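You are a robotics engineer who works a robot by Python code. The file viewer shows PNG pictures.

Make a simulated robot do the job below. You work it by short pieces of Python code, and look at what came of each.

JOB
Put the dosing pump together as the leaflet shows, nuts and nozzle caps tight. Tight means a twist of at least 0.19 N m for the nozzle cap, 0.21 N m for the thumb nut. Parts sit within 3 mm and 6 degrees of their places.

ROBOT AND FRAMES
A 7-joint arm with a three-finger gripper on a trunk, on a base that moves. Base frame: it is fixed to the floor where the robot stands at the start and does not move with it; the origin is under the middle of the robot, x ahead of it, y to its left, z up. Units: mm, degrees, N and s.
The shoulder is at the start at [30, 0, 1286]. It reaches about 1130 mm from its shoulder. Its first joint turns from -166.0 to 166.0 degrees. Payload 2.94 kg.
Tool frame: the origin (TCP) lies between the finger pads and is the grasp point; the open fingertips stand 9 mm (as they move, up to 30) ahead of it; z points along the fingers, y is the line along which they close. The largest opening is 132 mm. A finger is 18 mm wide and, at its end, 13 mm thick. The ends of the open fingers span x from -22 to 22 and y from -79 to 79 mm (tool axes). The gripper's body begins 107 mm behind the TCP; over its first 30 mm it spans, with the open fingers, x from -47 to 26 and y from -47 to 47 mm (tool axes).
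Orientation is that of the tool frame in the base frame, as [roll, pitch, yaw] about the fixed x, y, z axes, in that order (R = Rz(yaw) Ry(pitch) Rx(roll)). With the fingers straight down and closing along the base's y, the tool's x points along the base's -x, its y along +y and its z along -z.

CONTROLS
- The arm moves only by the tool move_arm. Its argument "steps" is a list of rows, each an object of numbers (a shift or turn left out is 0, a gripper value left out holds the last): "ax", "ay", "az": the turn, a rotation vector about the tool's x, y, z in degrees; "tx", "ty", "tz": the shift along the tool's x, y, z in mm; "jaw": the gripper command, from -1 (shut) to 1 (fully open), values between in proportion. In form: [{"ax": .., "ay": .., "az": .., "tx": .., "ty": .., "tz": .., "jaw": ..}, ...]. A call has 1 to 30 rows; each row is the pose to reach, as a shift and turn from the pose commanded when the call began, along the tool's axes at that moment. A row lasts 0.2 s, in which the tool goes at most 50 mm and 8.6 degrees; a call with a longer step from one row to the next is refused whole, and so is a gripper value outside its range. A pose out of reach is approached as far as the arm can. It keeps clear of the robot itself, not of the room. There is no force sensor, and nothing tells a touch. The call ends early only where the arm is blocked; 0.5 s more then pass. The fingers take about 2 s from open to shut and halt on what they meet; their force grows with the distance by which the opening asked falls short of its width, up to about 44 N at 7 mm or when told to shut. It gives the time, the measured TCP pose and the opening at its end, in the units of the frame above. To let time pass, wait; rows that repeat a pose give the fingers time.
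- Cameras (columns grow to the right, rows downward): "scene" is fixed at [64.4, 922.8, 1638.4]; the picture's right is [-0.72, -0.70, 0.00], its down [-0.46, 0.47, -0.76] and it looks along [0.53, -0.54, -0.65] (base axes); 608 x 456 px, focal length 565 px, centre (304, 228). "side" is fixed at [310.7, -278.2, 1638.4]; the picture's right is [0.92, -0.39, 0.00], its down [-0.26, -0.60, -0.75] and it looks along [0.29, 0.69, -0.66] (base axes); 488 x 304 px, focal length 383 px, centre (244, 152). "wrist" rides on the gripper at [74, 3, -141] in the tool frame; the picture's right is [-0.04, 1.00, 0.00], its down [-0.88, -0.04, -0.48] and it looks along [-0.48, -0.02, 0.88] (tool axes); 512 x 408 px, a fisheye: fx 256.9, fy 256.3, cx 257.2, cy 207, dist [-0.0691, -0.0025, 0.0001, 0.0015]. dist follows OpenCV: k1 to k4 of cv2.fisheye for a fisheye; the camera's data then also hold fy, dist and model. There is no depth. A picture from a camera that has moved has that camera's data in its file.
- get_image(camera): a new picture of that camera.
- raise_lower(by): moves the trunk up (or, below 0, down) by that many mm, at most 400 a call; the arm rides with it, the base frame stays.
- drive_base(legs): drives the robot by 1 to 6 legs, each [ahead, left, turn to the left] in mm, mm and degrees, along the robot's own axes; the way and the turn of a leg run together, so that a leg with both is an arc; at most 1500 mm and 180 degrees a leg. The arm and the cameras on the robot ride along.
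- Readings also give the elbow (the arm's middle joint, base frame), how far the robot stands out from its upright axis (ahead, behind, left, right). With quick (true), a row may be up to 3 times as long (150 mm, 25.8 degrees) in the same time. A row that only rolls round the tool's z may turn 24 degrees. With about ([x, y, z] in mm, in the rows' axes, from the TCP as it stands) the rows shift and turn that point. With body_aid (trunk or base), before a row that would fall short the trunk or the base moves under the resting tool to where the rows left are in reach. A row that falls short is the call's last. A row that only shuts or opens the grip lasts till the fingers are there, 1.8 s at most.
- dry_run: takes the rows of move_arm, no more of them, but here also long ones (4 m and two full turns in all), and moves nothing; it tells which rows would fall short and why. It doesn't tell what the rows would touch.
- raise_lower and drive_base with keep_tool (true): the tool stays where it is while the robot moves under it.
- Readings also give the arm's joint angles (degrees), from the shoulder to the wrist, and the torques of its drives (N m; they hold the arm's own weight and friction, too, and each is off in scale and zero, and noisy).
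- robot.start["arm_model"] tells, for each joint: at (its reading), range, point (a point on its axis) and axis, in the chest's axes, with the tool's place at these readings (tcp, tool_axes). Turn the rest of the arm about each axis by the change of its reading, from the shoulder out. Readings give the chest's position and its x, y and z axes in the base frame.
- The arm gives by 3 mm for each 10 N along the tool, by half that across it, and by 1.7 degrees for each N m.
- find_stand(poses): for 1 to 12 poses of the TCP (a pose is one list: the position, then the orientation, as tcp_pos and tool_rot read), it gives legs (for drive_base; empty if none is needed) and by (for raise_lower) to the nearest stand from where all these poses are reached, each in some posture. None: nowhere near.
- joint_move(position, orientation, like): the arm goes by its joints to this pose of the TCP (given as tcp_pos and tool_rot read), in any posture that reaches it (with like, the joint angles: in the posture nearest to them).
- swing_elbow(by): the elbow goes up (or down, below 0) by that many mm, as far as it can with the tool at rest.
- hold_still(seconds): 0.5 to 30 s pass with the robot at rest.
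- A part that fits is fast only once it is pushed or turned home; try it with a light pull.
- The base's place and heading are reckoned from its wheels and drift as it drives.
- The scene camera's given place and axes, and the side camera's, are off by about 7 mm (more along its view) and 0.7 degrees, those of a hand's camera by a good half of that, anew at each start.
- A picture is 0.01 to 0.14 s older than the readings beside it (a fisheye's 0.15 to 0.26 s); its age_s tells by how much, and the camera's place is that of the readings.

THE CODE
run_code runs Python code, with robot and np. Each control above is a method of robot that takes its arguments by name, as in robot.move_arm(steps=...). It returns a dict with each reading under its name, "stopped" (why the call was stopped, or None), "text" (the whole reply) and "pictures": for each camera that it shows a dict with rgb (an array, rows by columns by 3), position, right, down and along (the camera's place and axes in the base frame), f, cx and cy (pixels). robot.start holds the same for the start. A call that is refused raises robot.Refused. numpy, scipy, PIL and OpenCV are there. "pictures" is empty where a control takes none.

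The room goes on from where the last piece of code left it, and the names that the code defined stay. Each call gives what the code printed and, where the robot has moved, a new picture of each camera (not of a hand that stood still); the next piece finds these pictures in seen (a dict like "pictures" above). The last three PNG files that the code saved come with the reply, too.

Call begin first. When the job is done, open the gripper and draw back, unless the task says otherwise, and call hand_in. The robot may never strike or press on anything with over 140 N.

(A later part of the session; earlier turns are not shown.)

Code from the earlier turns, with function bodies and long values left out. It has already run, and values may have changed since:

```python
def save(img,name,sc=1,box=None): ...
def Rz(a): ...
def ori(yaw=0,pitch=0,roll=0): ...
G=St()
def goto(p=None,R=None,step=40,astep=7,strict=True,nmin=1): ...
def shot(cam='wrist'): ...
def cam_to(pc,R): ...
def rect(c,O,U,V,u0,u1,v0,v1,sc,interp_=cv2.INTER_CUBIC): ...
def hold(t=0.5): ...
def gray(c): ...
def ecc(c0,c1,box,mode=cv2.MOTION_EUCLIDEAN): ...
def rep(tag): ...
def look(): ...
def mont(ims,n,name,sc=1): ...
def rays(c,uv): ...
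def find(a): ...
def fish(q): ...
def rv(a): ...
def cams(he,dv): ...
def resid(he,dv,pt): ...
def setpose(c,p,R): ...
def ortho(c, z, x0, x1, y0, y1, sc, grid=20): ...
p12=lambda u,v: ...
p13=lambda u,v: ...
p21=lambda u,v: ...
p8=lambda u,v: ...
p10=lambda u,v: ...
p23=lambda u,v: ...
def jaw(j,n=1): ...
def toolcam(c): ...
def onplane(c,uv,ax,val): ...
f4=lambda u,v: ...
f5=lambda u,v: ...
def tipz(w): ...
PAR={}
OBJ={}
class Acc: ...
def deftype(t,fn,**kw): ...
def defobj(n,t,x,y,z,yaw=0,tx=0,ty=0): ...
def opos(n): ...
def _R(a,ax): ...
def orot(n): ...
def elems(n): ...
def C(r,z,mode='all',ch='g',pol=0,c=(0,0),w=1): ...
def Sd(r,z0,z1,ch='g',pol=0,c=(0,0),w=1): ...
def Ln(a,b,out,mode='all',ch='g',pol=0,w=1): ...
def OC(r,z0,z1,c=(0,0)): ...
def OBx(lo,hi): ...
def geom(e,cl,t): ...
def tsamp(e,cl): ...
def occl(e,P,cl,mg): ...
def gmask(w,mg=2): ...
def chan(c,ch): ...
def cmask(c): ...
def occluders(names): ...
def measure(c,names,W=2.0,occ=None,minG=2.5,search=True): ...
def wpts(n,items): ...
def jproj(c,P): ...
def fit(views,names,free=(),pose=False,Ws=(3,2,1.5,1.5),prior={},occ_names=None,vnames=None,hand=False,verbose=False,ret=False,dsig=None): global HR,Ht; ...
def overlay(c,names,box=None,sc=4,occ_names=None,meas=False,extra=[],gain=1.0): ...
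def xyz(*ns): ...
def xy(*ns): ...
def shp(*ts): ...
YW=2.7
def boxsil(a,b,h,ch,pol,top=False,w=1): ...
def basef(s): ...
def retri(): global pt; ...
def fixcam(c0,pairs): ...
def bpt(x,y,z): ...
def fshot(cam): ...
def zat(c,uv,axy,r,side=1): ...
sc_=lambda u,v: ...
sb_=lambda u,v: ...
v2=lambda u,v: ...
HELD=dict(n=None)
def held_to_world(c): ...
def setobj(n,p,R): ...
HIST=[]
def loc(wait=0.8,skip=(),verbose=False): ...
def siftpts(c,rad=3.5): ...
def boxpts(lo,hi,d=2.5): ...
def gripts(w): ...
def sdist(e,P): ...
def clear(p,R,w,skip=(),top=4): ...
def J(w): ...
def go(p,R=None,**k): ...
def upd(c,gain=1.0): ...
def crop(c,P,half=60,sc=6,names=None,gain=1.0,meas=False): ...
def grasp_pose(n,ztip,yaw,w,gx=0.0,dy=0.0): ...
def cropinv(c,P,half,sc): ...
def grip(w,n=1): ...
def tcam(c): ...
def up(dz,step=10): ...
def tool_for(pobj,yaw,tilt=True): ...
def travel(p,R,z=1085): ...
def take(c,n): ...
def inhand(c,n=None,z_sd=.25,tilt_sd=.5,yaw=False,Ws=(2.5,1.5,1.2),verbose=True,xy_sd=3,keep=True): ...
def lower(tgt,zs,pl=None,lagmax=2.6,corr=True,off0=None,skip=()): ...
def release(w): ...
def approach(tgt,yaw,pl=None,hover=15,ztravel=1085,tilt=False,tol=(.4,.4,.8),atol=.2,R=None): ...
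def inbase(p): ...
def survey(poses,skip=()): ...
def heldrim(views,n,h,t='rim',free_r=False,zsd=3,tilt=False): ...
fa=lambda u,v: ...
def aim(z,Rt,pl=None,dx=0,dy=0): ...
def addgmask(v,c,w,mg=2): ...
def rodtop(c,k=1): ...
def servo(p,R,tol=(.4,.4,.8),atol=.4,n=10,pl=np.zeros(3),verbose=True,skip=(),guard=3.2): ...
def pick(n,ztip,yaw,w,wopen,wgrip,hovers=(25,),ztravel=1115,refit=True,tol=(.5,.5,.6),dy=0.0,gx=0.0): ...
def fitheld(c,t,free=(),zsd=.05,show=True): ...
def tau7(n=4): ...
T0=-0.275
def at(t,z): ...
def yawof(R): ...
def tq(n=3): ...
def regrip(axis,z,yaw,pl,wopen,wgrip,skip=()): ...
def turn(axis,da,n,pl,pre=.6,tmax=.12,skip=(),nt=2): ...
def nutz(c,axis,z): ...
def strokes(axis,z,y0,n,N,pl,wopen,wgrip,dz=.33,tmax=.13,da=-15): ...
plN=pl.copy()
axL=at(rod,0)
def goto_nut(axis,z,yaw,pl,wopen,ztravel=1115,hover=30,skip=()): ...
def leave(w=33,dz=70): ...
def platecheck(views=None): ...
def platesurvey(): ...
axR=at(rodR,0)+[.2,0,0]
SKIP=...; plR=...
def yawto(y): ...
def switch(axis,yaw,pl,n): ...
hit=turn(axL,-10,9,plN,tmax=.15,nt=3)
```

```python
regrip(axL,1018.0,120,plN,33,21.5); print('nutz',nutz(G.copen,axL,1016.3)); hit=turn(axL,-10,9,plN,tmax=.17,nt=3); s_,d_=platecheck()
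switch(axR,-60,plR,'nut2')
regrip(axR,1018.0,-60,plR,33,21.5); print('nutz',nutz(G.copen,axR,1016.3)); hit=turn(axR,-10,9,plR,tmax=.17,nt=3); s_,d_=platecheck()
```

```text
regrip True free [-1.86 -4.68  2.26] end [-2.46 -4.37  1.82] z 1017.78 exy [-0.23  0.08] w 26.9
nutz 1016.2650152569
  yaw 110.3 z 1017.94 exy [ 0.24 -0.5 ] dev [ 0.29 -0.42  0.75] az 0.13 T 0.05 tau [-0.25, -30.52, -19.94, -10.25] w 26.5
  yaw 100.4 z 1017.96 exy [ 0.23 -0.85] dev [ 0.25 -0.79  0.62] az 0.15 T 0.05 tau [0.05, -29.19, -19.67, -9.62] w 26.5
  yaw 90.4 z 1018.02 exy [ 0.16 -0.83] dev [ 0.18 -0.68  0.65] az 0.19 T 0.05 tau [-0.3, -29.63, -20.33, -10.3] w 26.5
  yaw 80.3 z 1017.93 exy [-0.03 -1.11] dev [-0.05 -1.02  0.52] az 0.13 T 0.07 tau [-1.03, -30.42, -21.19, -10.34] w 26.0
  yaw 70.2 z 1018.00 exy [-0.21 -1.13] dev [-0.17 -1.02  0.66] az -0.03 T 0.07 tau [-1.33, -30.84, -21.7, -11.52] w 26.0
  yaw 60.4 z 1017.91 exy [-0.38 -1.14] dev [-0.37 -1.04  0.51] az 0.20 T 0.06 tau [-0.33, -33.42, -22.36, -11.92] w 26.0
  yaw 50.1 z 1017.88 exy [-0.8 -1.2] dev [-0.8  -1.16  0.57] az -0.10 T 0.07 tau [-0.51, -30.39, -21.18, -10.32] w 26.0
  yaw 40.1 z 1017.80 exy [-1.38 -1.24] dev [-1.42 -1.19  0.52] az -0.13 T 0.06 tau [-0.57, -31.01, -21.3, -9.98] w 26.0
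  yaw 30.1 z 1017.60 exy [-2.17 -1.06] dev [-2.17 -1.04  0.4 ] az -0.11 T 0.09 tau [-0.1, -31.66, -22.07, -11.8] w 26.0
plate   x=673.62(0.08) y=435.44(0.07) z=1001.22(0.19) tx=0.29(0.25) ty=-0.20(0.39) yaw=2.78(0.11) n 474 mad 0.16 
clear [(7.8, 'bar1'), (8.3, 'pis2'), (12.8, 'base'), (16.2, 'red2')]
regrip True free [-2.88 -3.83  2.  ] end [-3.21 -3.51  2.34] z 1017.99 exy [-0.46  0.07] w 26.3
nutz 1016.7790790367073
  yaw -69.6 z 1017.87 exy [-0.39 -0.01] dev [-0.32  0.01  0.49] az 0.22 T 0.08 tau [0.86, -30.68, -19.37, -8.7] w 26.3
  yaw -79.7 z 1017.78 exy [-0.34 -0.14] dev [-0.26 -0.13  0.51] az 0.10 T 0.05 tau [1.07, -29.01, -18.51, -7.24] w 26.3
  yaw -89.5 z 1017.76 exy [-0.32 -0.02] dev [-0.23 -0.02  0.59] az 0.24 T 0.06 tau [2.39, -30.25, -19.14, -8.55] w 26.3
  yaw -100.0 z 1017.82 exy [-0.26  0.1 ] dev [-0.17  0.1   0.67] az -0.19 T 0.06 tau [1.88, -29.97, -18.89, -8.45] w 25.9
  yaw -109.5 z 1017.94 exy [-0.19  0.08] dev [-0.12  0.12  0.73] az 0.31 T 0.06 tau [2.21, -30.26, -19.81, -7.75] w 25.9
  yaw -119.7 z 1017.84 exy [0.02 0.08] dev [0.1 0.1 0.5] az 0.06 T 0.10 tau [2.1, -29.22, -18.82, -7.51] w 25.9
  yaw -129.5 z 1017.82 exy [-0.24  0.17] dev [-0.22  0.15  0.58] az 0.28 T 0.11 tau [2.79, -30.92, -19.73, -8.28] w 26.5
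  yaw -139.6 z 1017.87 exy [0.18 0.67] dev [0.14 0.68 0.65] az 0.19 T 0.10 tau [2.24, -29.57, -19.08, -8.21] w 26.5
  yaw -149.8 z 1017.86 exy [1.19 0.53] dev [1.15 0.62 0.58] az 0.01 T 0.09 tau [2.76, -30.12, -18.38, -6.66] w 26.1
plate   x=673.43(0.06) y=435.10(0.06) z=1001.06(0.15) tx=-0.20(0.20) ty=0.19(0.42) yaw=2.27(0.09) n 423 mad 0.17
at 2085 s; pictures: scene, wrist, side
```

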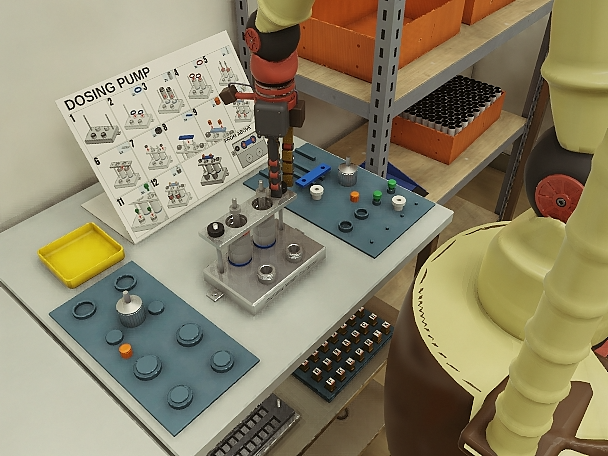

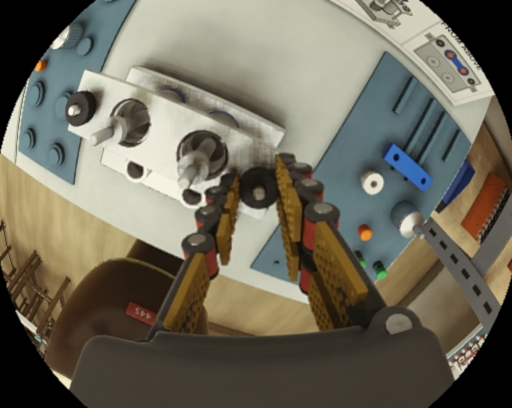

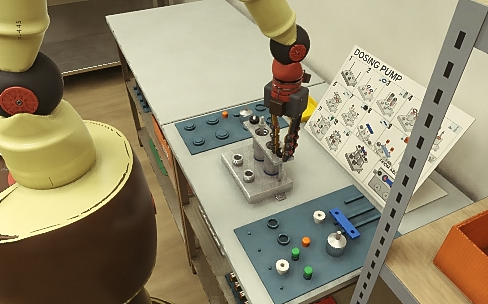

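```python
for l in G.log[-62:]:
    if l[4]<30: print('yaw %.1f'%yawof(l[1]),'T %.2f'%(l[5][6]-T0),'w',l[4],'q7',l[6][6])
c=G.c; print(fitheld(c,'nutO',show=False) if False else '')
save(np.hstack([crop(v,at(axR,1016),35,9,[],gain=1.8) for v in (HIST[-9],HIST[-4],HIST[-1])]),'a.png')
```

```text
yaw 120.2 T 0.03 w 26.5 q7 -109.4
yaw 110.2 T -0.07 w 26.5 q7 -100.6
yaw 100.2 T 0.04 w 26.5 q7 -90.0
yaw 90.2 T 0.12 w 26.5 q7 -80.1
yaw 80.2 T 0.15 w 26.5 q7 -69.5
yaw 70.2 T 0.18 w 26.5 q7 -59.8
yaw 60.2 T 0.13 w 26.5 q7 -49.3
yaw 50.2 T 0.14 w 26.5 q7 -39.5
yaw 40.2 T 0.02 w 26.5 q7 -29.0
yaw 30.2 T 0.13 w 26.5 q7 -18.7
yaw 120.2 T 0.05 w 26.9 q7 -109.8
yaw 110.2 T 0.07 w 26.5 q7 -100.1
yaw 100.2 T 0.20 w 26.5 q7 -90.1
yaw 90.2 T 0.18 w 26.5 q7 -79.4
yaw 80.2 T 0.22 w 26.0 q7 -69.5
yaw 70.2 T 0.10 w 26.0 q7 -60.0
yaw 60.2 T 0.24 w 26.0 q7 -49.4
yaw 50.2 T 0.18 w 26.0 q7 -39.3
yaw 40.2 T 0.16 w 26.0 q7 -29.0
yaw 30.2 T 0.23 w 26.0 q7 -19.2
yaw -59.8 T 0.03 w 26.3 q7 52.5
yaw -69.8 T 0.27 w 26.3 q7 62.3
yaw -79.8 T 0.17 w 26.3 q7 72.1
yaw -89.8 T 0.25 w 26.3 q7 81.9
yaw -99.8 T 0.26 w 25.9 q7 92.2
yaw -109.8 T 0.35 w 25.9 q7 102.2
yaw -119.8 T 0.30 w 25.9 q7 112.3
yaw -129.8 T 0.30 w 26.5 q7 121.8
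yaw -139.8 T 0.30 w 26.5 q7 131.9
yaw -149.8 T 0.09 w 26.1 q7 143.0
at 2085 s; pictures: a.png
```

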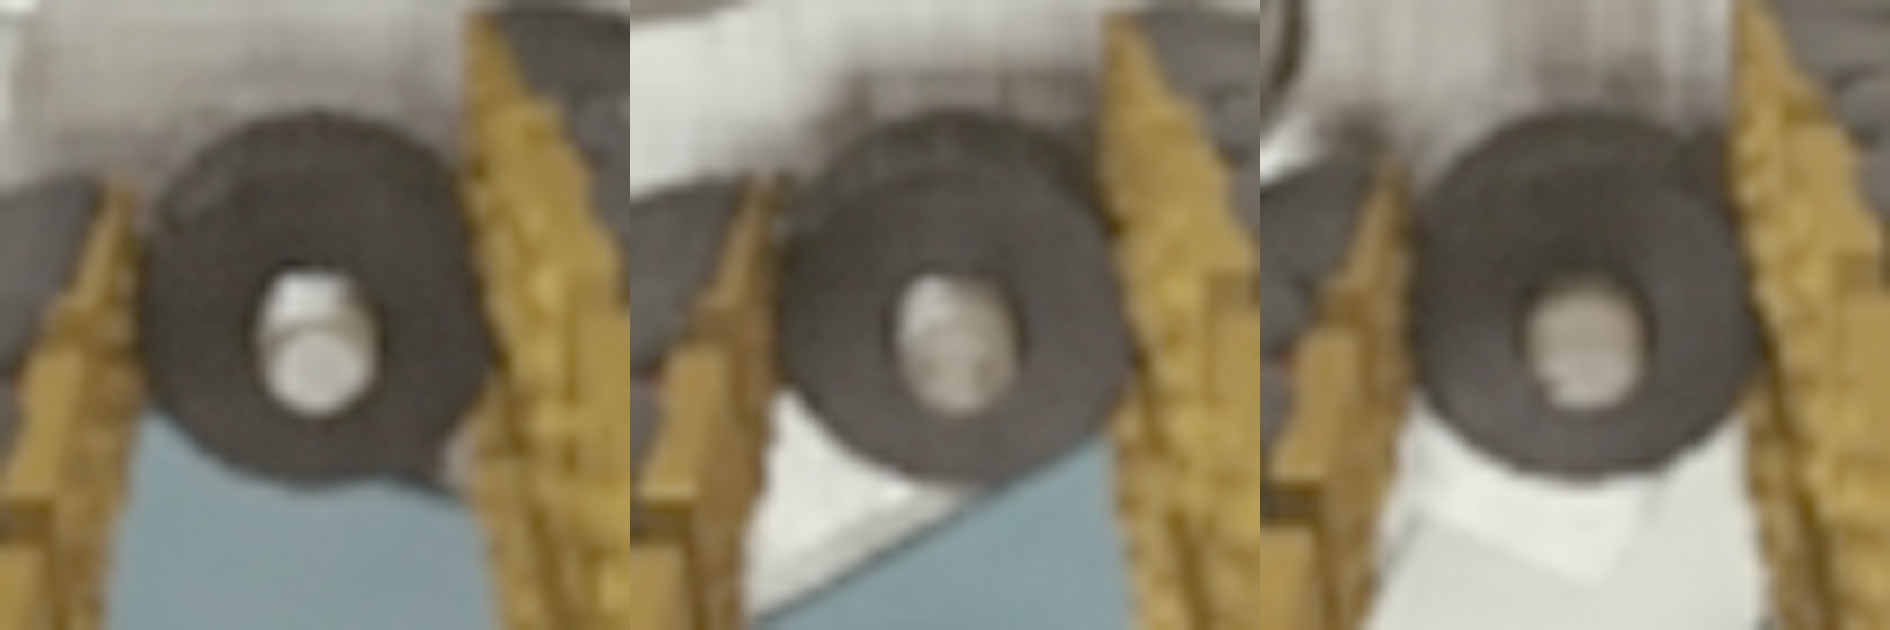

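```python
def tighten(axis,pl,total,tstop,da=-5,pre=.4):
    Ts=[]; c=G.c; z=(c['P']+c['R']@pl)[2]-pre; done=0
    while done<total:
        T=[]
        for j in range(3):
            R1=Rz(da)@G.R; Rt=rv(G.afree)@R1; goto(np.array([axis[0],axis[1],z])-Rt@pl-G.free,R1,astep=5); T.append(G.last['joint torques'][6]-T0); done+=abs(da)
            if T[-1]>tstop+.15: break
        Ts+=T; c=loc(); q=c['P']+c['R']@pl; z=q[2]-pre
        print('  yaw %.1f'%yawof(c['R']),'T',np.array(T),'rest %.2f'%(c['tau'][6]-T0),'z %.2f'%q[2],'exy',q[:2]-axis[:2],'w',c['w'])
        if np.mean(T)>tstop or T[-1]>tstop+.15: return True
        if np.abs(q[:2]-axis[:2]).max()>2.5: print('wandered'); return False
    return False
regrip(axR,1018.0,-60,plR,33,17); print('nutz',nutz(G.copen,axR,1016.3)); tighten(axR,plR,90,.42); s_,d_=platecheck()
```

```text
regrip True free [-4.02 -5.16  2.43] end [-3.36 -3.66  2.48] z 1017.45 exy [-0.63  0.76] w 25.9
nutz 1016.5063918916557
  yaw -74.9 T [0.31 0.27 0.24] rest 0.13 z 1017.32 exy [-0.38  1.4 ] w 25.9
  yaw -89.6 T [0.33 0.35 0.34] rest 0.12 z 1017.29 exy [0.1  1.48] w 25.5
  yaw -104.5 T [0.28 0.36 0.36] rest 0.23 z 1017.47 exy [0.53 1.45] w 25.5
  yaw -119.6 T [0.38 0.41 0.41] rest 0.26 z 1017.32 exy [1.07 1.29] w 25.5
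  yaw -134.7 T [0.42 0.39 0.46] rest 0.29 z 1017.36 exy [1.61 0.93] w 25.5
  yaw -148.9 T [0.48 0.54 0.85] rest 0.88 z 1017.45 exy [2.29 0.65] w 26.5
plate   x=673.37(0.07) y=435.04(0.07) z=1000.99(0.15) tx=-0.17(0.20) ty=0.40(0.43) yaw=2.09(0.09) n 429 mad 0.18
at 2111 s; pictures: scene, wrist, side
```

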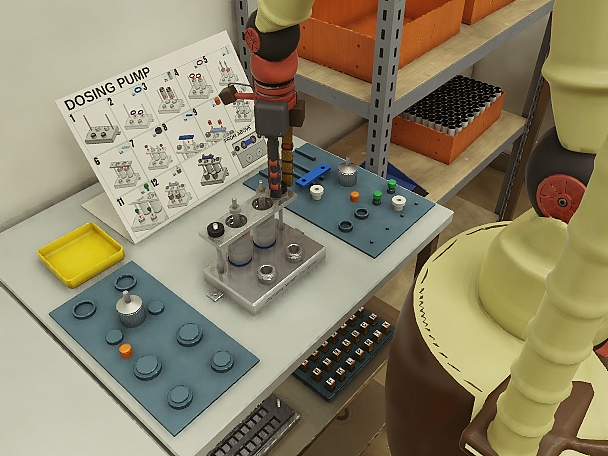

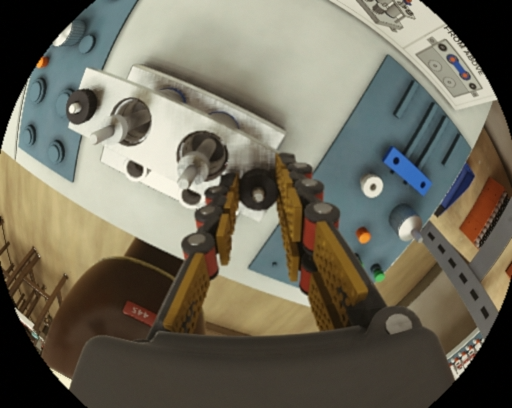

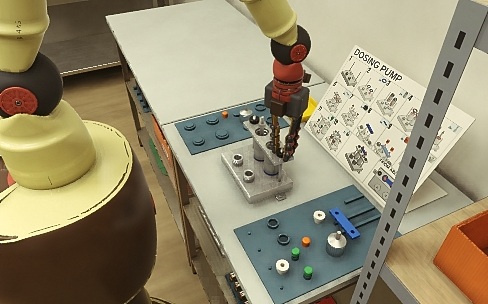

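```python
c=G.c; print(clear(c['P'],c['R'],26.5,skip=['nut2']),c['tau'])
s_=fshot('scene'); d_=fshot('side')
save(np.hstack([crop(c,bpt(0,-55,110),60,5,['pis2'],gain=1.3),crop(s_,bpt(0,-55,120),30,10,['pis2'],gain=1.3),crop(d_,bpt(0,-55,120),30,10,['pis2'],gain=1.3)]),'a.png')
goto(G.p,Rz(1.5)@G.R); print(G.last['joint torques'][6]-T0); jaw(J(32)); c=loc(); print(tq(3),c['P']+c['R']@plR-axR, nutz(c,axR,1016))
```

```text
[(3.1, 'plate'), (4.5, 'pis2'), (7.5, 'bar1'), (8.8, 'base')] [1.88, -28.88, -18.57, -7.6, 0.77, 0.63, 0.6]
0.08500000000000002
-0.025000000000000022 [   1.12    0.53 1016.88] 1016.800081113135
at 2114 s; pictures: scene, wrist, side, a.png
```

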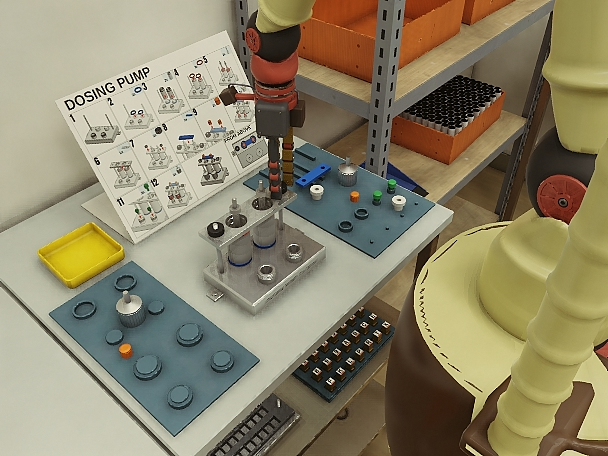

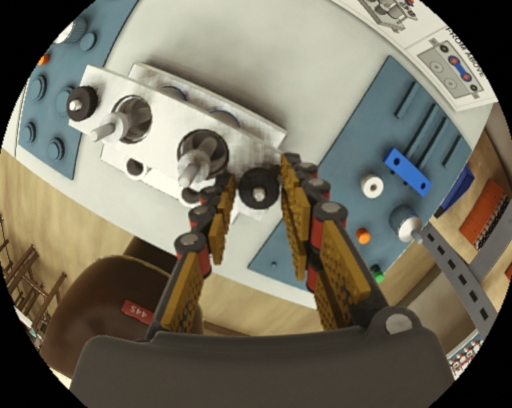

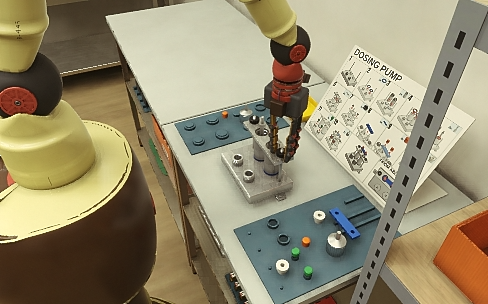

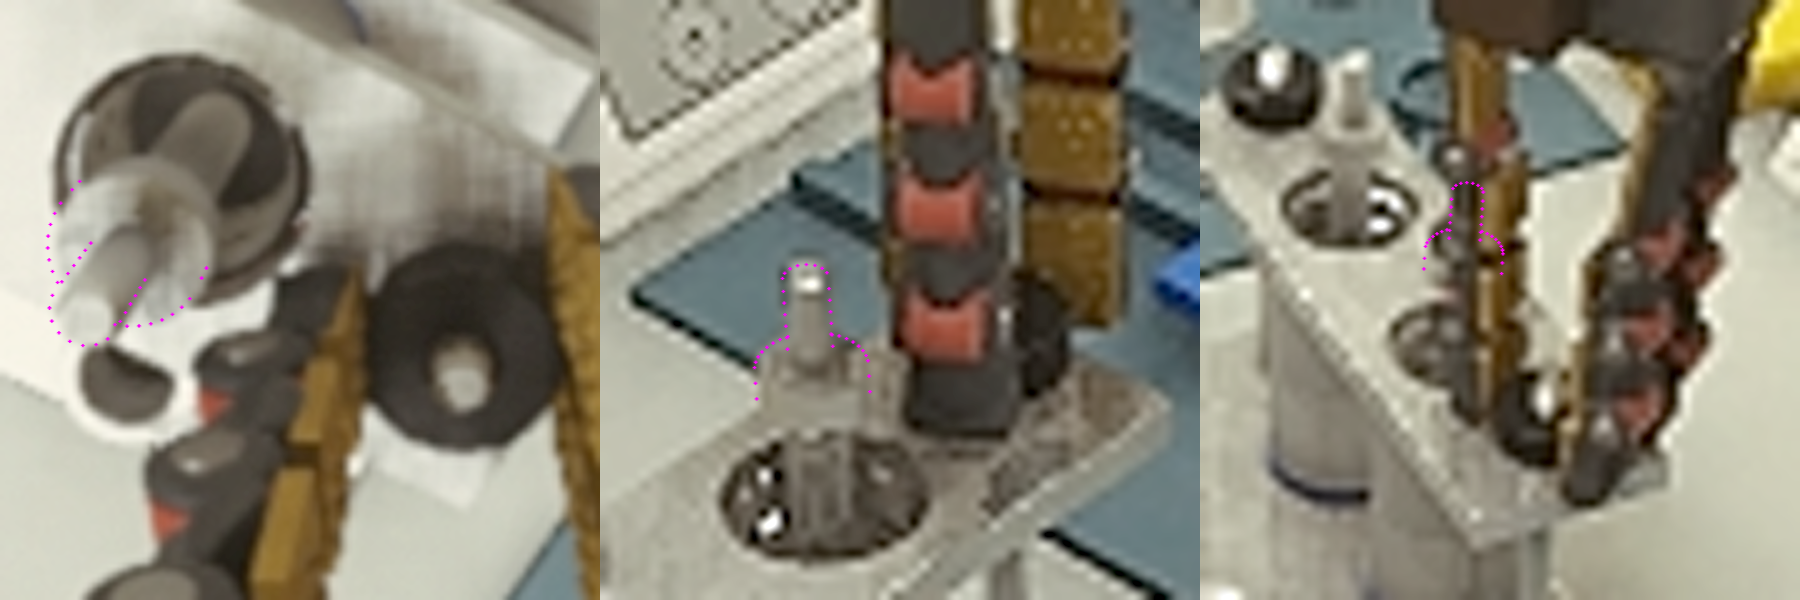

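```python
switch(axL,120,plN,'nut1')
regrip(axL,1018.0,120,plN,33,17); hit=tighten(axL,plN,90,.5)
goto(G.p,Rz(.7)@G.R); jaw(J(32)); s_,d_=platecheck([loc()]); print(hit)
```

```text
clear [(8.2, 'bar2'), (8.8, 'pis1'), (12.8, 'base'), (15.7, 'red1')]
regrip True free [-1.58 -4.32  2.69] end [-1.41 -3.56  2.59] z 1018.85 exy [-0.46 -0.54] w 26.0
  yaw 105.5 T [0.38 0.39 0.43] rest 0.11 z 1018.97 exy [-0.4  -0.38] w 25.7
  yaw 90.2 T [0.46 0.48 0.24] rest 0.13 z 1018.95 exy [-0.48 -0.29] w 26.1
  yaw 75.7 T [0.23 0.53 0.51] rest 0.43 z 1019.06 exy [ 0.24 -0.15] w 26.1
  yaw 60.6 T [0.42 0.39 0.34] rest 0.47 z 1018.87 exy [-0.18 -1.14] w 26.1
  yaw 45.5 T [0.45 0.31 0.46] rest 0.31 z 1018.88 exy [-1.81 -1.71] w 25.8
  yaw 41.1 T [0.85] rest 0.79 z 1018.87 exy [-2.09 -1.54] w 26.1
plate   x=673.32(0.07) y=435.20(0.06) z=1001.02(0.18) tx=0.36(0.25) ty=-0.42(0.44) yaw=2.32(0.11) n 484 mad 0.15 
True
at 2166 s; pictures: scene, wrist, side
```

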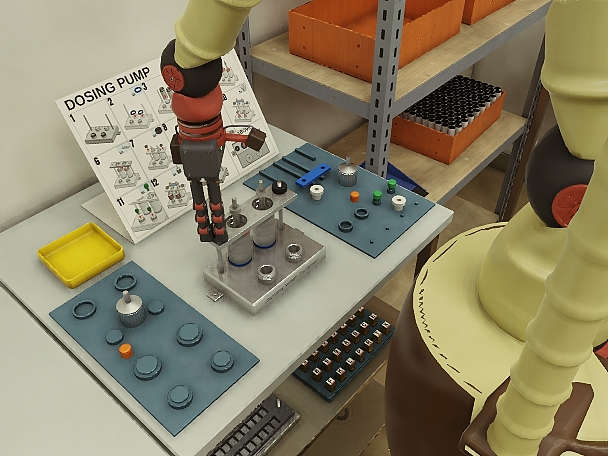

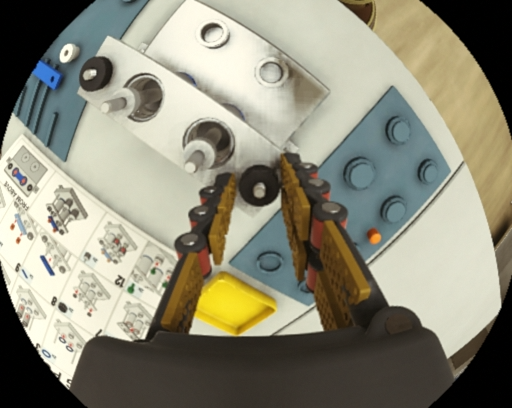

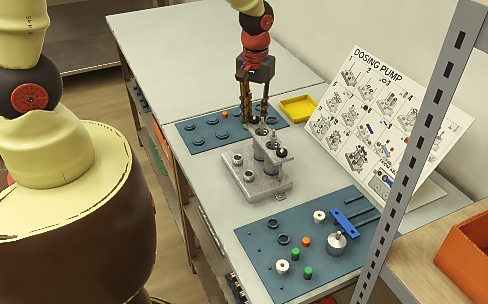

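```python
leave(32,80); go([675,435,1118]); jaw(J(100)); yawto(90)
B7=survey([((675,480,1105),90),((675,440,1105),90),((700,435,1105),45),((735,435,1105),0),((670,435,1105),0),((700,435,1105),-45),((675,420,1105),-90),((675,385,1105),-90)],skip=['plate','nut1','nut2'])
s_,d_=platecheck(B7); nn=['nut1','nut2']; fit(B7+[s_,d_],nn,xyz(*nn),occ_names=list(OBJ),Ws=(2,1.5,1.2)); print(inbase(opos('plate')),[inbase(opos(n)) for n in nn])
nn=['pis1','pis2']; fit(B7+[s_,d_],nn,xyz(*nn),occ_names=list(OBJ),verbose=2,Ws=(2.5,1.5,1.2)); print([inbase(opos(n)) for n in nn])
mont([crop(v,bpt(0,0,125),65,4,nn+['plate']) for v in B7[:1]+B7[2:4]+B7[5:6]+B7[7:]]+[crop(s_,bpt(0,0,110),26,10,nn)],3,'a.png')
```

```text
plate   x=673.22(0.03) y=435.31(0.03) z=1001.24(0.10) tx=0.10(0.14) ty=-0.10(0.36) yaw=2.01(0.04) n 1966 mad 0.24 
[-0.06 -0.33 90.23] [array([  0.2 ,  77.89, 105.39]), array([ -0.03, -77.95, 105.45])]
pis1    x=672.15(0.05) y=467.11(0.06) z=1051.29(0.24) n 381 mad 0.31 [0:176 -0.02 0.24] [1:34 -0.01 0.21] [2:103 -0.15 0.35] [3:68 -0.16 0.48]
pis2    x=674.74(0.05) y=403.95(0.07) z=1051.53(0.27) n 394 mad 0.32 [0:182 +0.04 0.36] [1:35 -0.05 0.28] [2:104 +0.12 0.27] [3:73 -0.06 0.32]
[array([  0.33,  31.49, 140.28]), array([  0.02, -31.73, 140.52])]
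at 2192 s; pictures: scene, wrist, side, a.png
```

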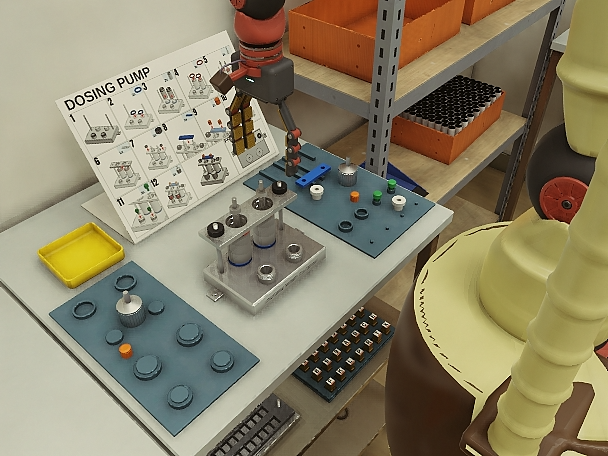

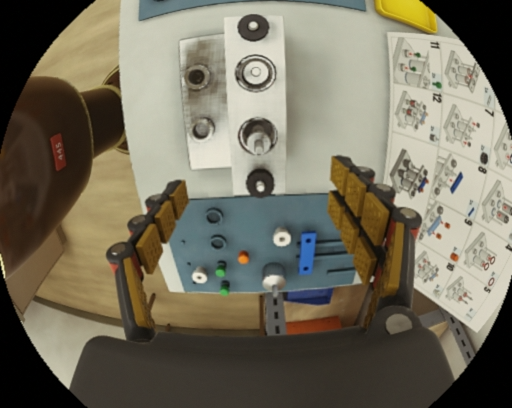

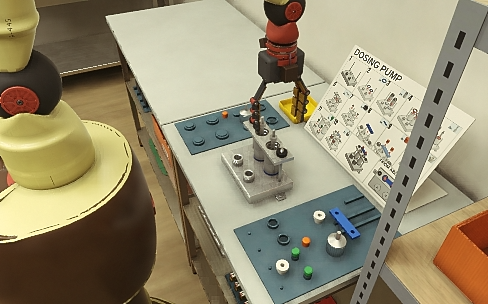

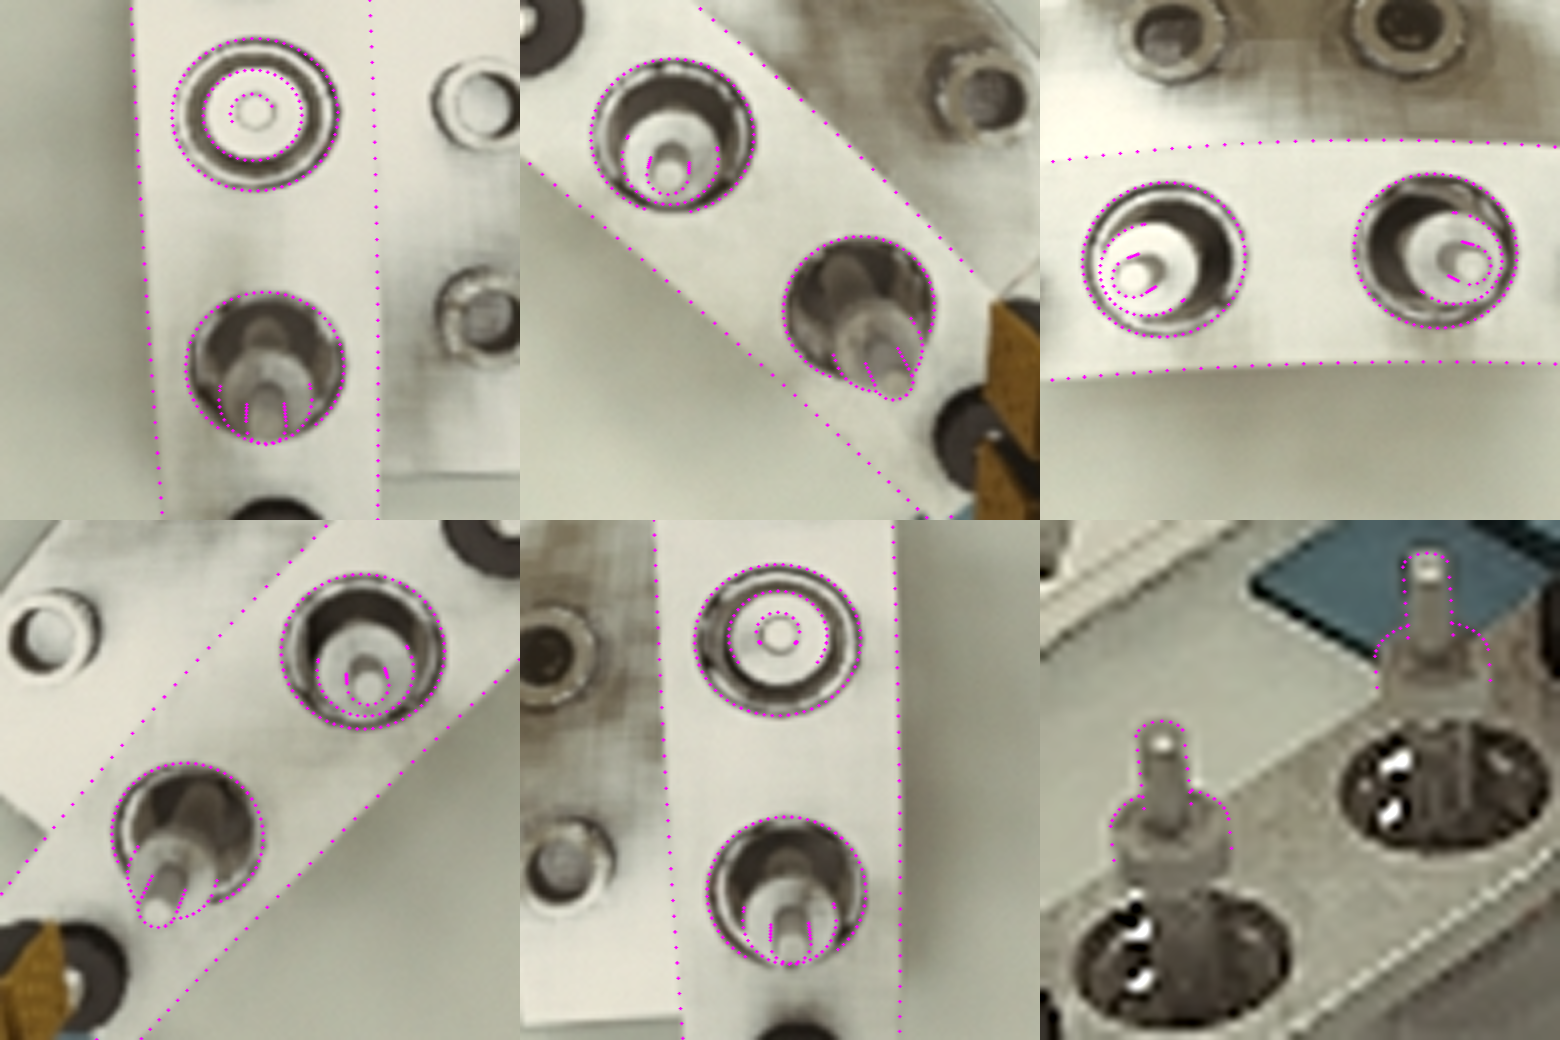

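```python
PAR['rails:z']=896.7; PAR['yoke.h']=7; SKIP-={'nut1','nut2','plate'}
def pick(n,ztip,yaw,w,wopen,wgrip,hovers=(25,),ztravel=1120,refit=True,tol=(.5,.5,.6),dy=0.0,gx=0.0,minclear=1.5):
    p,R=grasp_pose(n,ztip,yaw,w,gx=gx,dy=dy); cl=clear(p,R,wopen,skip=[n]); print('clear',cl); assert cl[0][0]>minclear
    c0=G.p+G.off; go([c0[0],c0[1],max(ztravel,c0[2])]); jaw(J(wopen))
    if abs(yawof(G.R)-yaw)>120: yawto(yaw)
    travel(p+[0,0,hovers[0]+10],R,ztravel); upd(loc())
    for i,h in enumerate(hovers):
        go(p+[0,0,h],R,step=6); c=servo(p+[0,0,h],R,tol=(.6,.6,1.2))
        if refit and i==0:
            o=opos(n); fit([c],[n],xy(n),occ_names=list(OBJ),Ws=(2,1.5)); print('refit',opos(n)-o); assert np.abs(opos(n)-o).max()<1.5; p,R=grasp_pose(n,ztip,yaw,w,gx=gx,dy=dy)
    go(p,R,step=4); c=servo(p,R,tol=tol,guard=2.6); G.cpre=c
    grip(wgrip); c=loc(skip=[n]); take(c,n); print('expected',HELD['p'],'w',c['w']); return c
c=pick('yoke',897.8,-90,24,34,19,hovers=(25,6),minclear=.2,tol=(.5,.5,.5))
inhand(c,yaw=True); up(8,3); up(25,10); c=loc(); inhand(c,yaw=True,z_sd=.5,tilt_sd=1.5)
save(crop(c,opos('yoke'),80,6,['yoke']),'a.png')
```

```text
clear [(0.1, 'rails'), (11.8, 'mats'), (22.2, 'seat2'), (22.5, 'nozR')]
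Traceback (most recent call last):
  File "code87", line 14, in <module>
    c=pick('yoke',897.8,-90,24,34,19,hovers=(25,6),minclear=.2,tol=(.5,.5,.5))
  File "code87", line 4, in pick
    p,R=grasp_pose(n,ztip,yaw,w,gx=gx,dy=dy); cl=clear(p,R,wopen,skip=[n]); print('clear',cl); assert cl[0][0]>minclear
                                                                                                      ^^^^^^^^^^^^^^^^^
AssertionError
at 2192 s; pictures: none, as the robot has not moved
```

```python
c=pick('yoke',898.3,-90,24,34,19,hovers=(25,6),minclear=.2,tol=(.5,.5,.5))
inhand(c,yaw=True); up(8,3); up(25,10); c=loc(); inhand(c,yaw=True,z_sd=.5,tilt_sd=1.5)
save(crop(c,opos('yoke'),80,6,['yoke']),'a.png')
```

```text
clear [(0.6, 'rails'), (12.3, 'mats'), (22.2, 'seat2'), (22.5, 'nozR')]
servo 1 ok e [-0.09  0.4   0.42] a [-0.07 -0.05 -0.02] off [-4.01 -3.96 -0.25] sd [0.05 0.06 0.06]
refit [-0.07  0.07  0.  ]
servo 3 ok e [-0.14  0.23  0.11] a [-0.06 -0.04 -0.02] off [-4.21 -3.6   1.66] sd [0.05 0.05 0.06]
servo 2 ok e [-0.26  0.3   0.03] a [-0.04 -0.02 -0.03] off [-3.72 -4.27  1.59] sd [0.04 0.05 0.06]
expected [-0.07  2.02 23.01] w 24.0
inhand yoke [-0.89  0.64 23.1 ] d [-0.82 -1.37  0.09] tilt [0.2  0.03] yaw 90.01 sd [0.13 0.06 0.23 0.49 0.29 0.11] n 68 mad 0.19 w 24.0
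inhand yoke [-1.07  0.61 23.42] d [-0.18 -0.03  0.32] tilt [0.33 0.01] yaw 90.07 sd [0.18 0.07 0.4  1.32 0.43 0.11] n 69 mad 0.23 w 24.0
at 2214 s; pictures: scene, wrist, side, a.png
```

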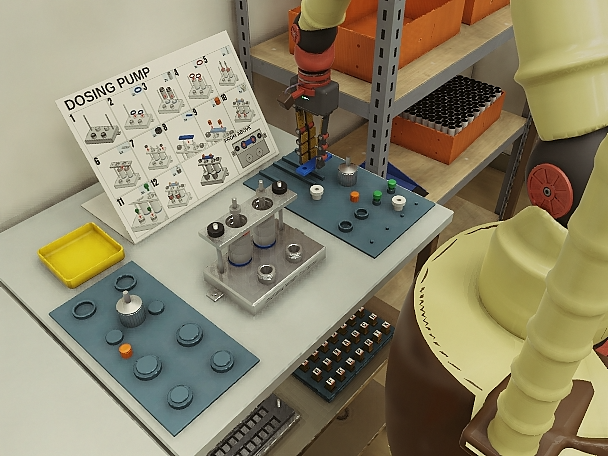

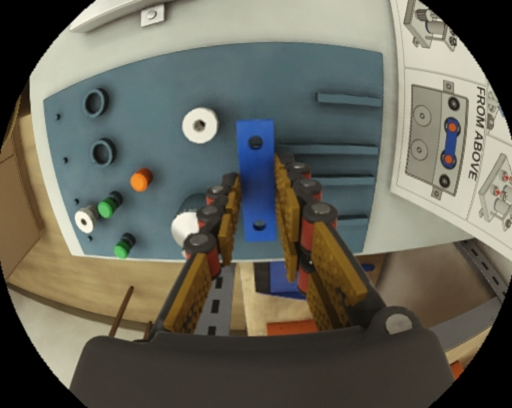

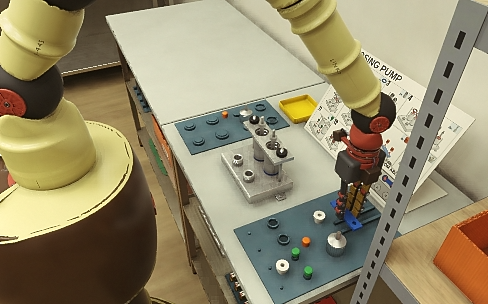

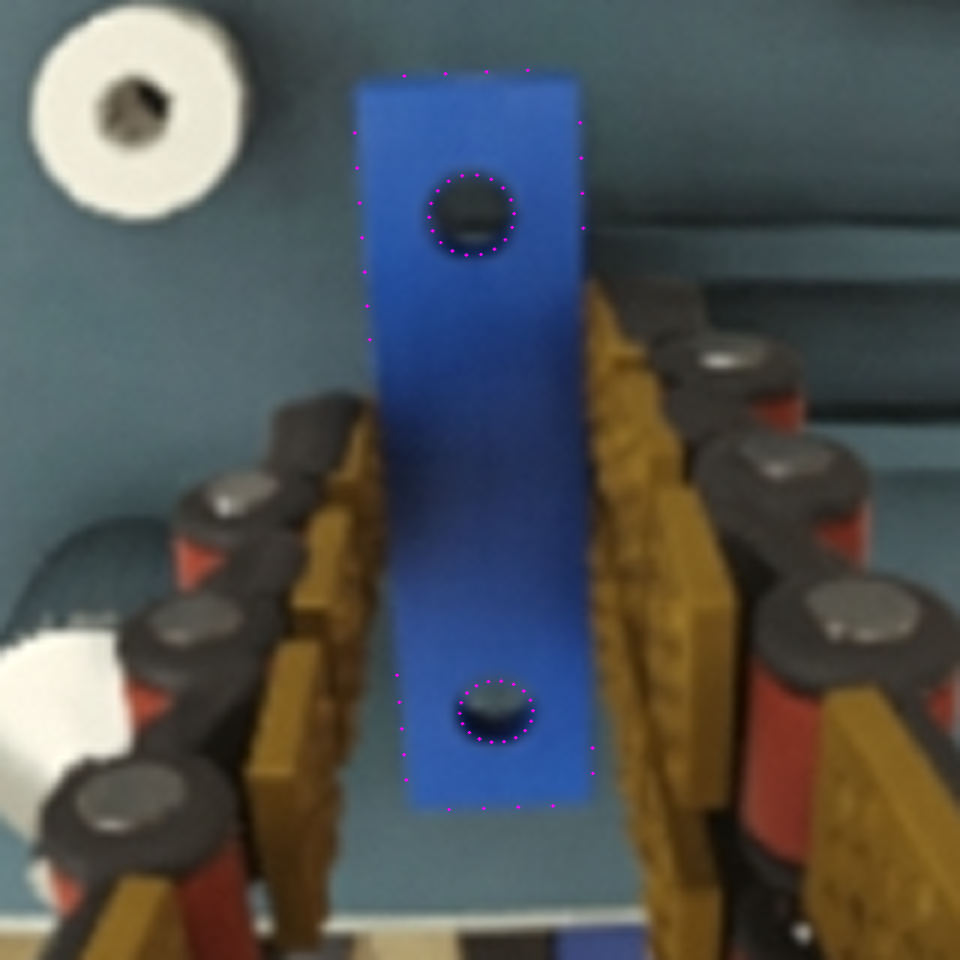

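```python
import inspect
SKIP.add('yoke')
print(orot('yoke'), PAR['yoke:yaw'], {k:round(v,2) for k,v in PAR.items() if k.startswith('yoke.') or k.startswith('piston.')})
Ry_=Rz(PAR['base:yaw']-0.28)
Rp=Ry_@HELD['R'].T
print(yawof(Rp), yawof(G.R))
if abs(yawof(Rp)-yawof(G.R))>90:
    Ry_=Rz(180)@Ry_; Rp=Ry_@HELD['R'].T
print(yawof(Rp), Rp)
tgt=bpt(0.17,-0.12,0); tgt[2]=1051.4+7+20
p=tgt-Rp@HELD['p']; print(p, clear(p,Rp,24,skip=['yoke']))
c0=G.p+G.off; go([c0[0],c0[1],1135],step=25)
go([p[0],p[1],1135],Rp,step=30); upd(loc())
go(p,Rp,step=10); c=servo(tgt,Rp,pl=HELD['p'],tol=(.6,.6,1))
inhand(c,yaw=True,keep=False)
save(np.array(c['rgb']),'/tmp/a.png') if False else None
```

```text
[[ 1.   -0.05 -0.  ]
 [ 0.05  1.   -0.  ]
 [ 0.    0.    1.  ]] 2.749633387651834 {'yoke.a': np.float64(12.14), 'yoke.b': np.float64(47.13), 'yoke.h': 7, 'yoke.ri': np.float64(4.64), 'yoke.d': np.float64(32.04), 'piston.r': np.float64(15.25), 'piston.zh': np.float64(81.77), 'piston.h': 124, 'piston.rr': np.float64(5.83), 'piston.zc': np.float64(20.17), 'piston.rc': np.float64(10.06), 'piston.rt': np.float64(4.0)}
-90.42123572018009 -89.93189202165887
-90.42123572018009 [[-0.04  1.   -0.01]
 [ 1.    0.04 -0.  ]
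 [-0.   -0.01 -1.  ]]
[ 672.92  436.59 1101.82] [(24.8, 'pis1'), (25.2, 'pis2'), (70.6, 'nut1'), (71.4, 'plate')]
servo 2 ok e [-0.4  -0.59  0.6 ] a [-0.01  0.1  -0.12] off [-4.01 -4.33  3.14] sd [0.08 0.08 0.09]
inhand yoke [-1.02  0.59 23.14] d [ 0.05 -0.02 -0.28] tilt [0.17 0.21] yaw 89.89 sd [0.15 0.09 0.24 0.49 0.31 0.15] n 64 mad 0.38 w 24.0
at 2224 s; pictures: scene, wrist, side
```

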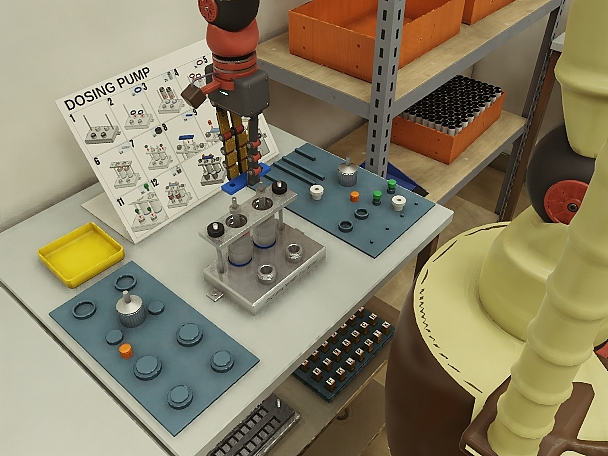

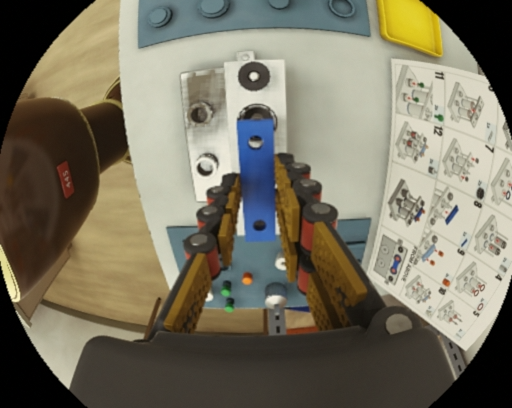

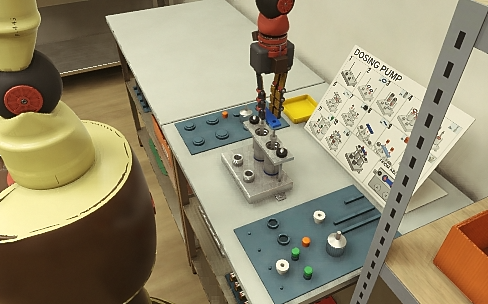

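```python
tgt[2]=1051.4+7+3
go(tgt-Rp@HELD['p'],Rp,step=5); c=servo(tgt,Rp,pl=HELD['p'],tol=(.3,.3,.7),atol=.2)
inhand(c,yaw=True,keep=False)
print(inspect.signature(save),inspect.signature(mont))
a=crop(c,bpt(0.3,31.5,0)*[1,1,0]+[0,0,1055],40,8,None,1.3); b=crop(c,bpt(0.3,31.5,0)*[1,1,0]+[0,0,1055],40,8,['yoke','pis1'],1.3)
from PIL import Image
Image.fromarray(np.hstack([a,b])).save('/tmp/a.png')
```

```text
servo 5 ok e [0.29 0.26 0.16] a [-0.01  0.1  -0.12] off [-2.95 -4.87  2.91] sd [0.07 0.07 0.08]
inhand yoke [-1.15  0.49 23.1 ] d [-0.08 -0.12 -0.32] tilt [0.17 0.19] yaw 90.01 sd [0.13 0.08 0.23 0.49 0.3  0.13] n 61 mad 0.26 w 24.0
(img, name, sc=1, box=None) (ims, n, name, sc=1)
at 2232 s; pictures: scene, wrist, side, a.png
```

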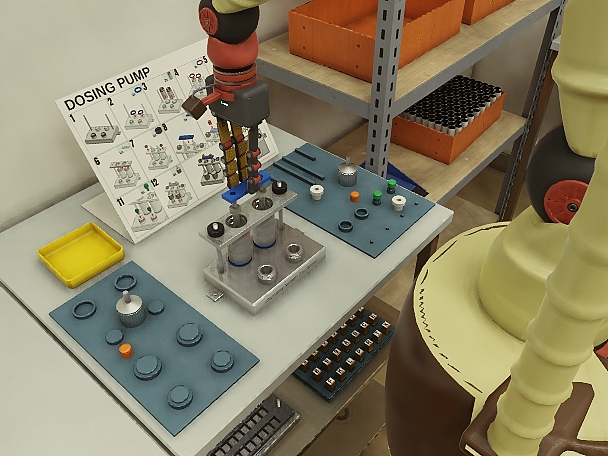

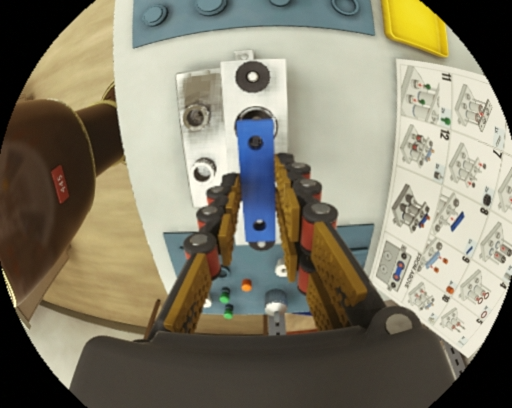

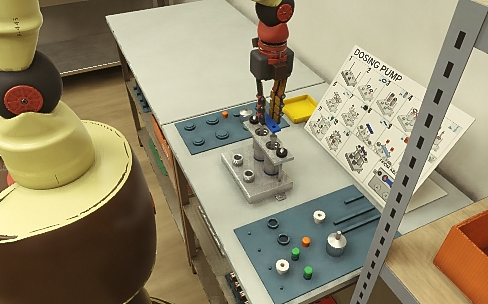

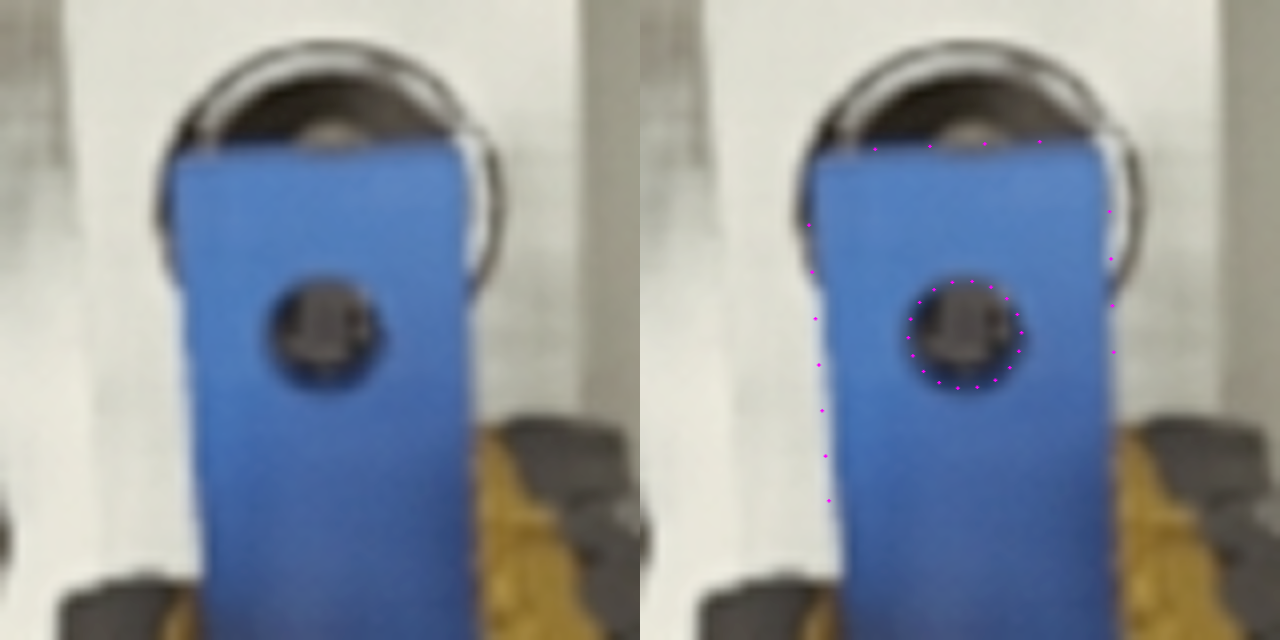

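```python
ok=lower(tgt,[1059,1056.5,1054,1051.5,1049],lagmax=2.2)
c=G.c; inhand(c,yaw=True,keep=False,tilt_sd=2)
a=crop(c,bpt(0.3,31.5,0)*[1,1,0]+[0,0,1050],40,8,None,1.3); b=crop(c,bpt(0.,-31.7,0)*[1,1,0]+[0,0,1050],40,8,None,1.3)
Image.fromarray(np.hstack([a,b])).save('/tmp/a.png')
```

```text
z 1059.0 -> 1058.67 lag -0.33 exy [-0.62  0.78] offxy [-3.67 -4.17] ang [-0.11  0.02 -0.46] tau [-29.55, -21.25, -10.75] w 24.0
z 1056.5 -> 1056.92 lag 0.42 exy [-0.91  0.38] offxy [-4.39 -4.03] ang [-0.09  0.02 -0.45] tau [-30.13, -21.07, -10.65] w 24.0
z 1054.0 -> 1053.38 lag -0.62 exy [ 0.83 -0.07] offxy [-3.3  -4.22] ang [-0.09  0.01 -0.45] tau [-31.0, -21.54, -10.9] w 24.0
z 1051.5 -> 1051.12 lag -0.38 exy [-0.15  0.45] offxy [-3.69 -3.7 ] ang [-0.1   0.   -0.45] tau [-30.72, -20.91, -11.02] w 24.0
z 1049.0 -> 1047.75 lag -1.25 exy [-0.45 -0.02] offxy [-3.99 -3.85] ang [-0.1   0.01 -0.44] tau [-30.74, -20.83, -10.66] w 24.0
inhand yoke [-0.74  0.52 23.09] d [ 0.33 -0.08 -0.33] tilt [ 0.55 -0.23] yaw 90.16 sd [0.14 0.1  0.24 1.7  0.4  0.16] n 53 mad 0.37 w 24.0
at 2239 s; pictures: scene, wrist, side, a.png
```

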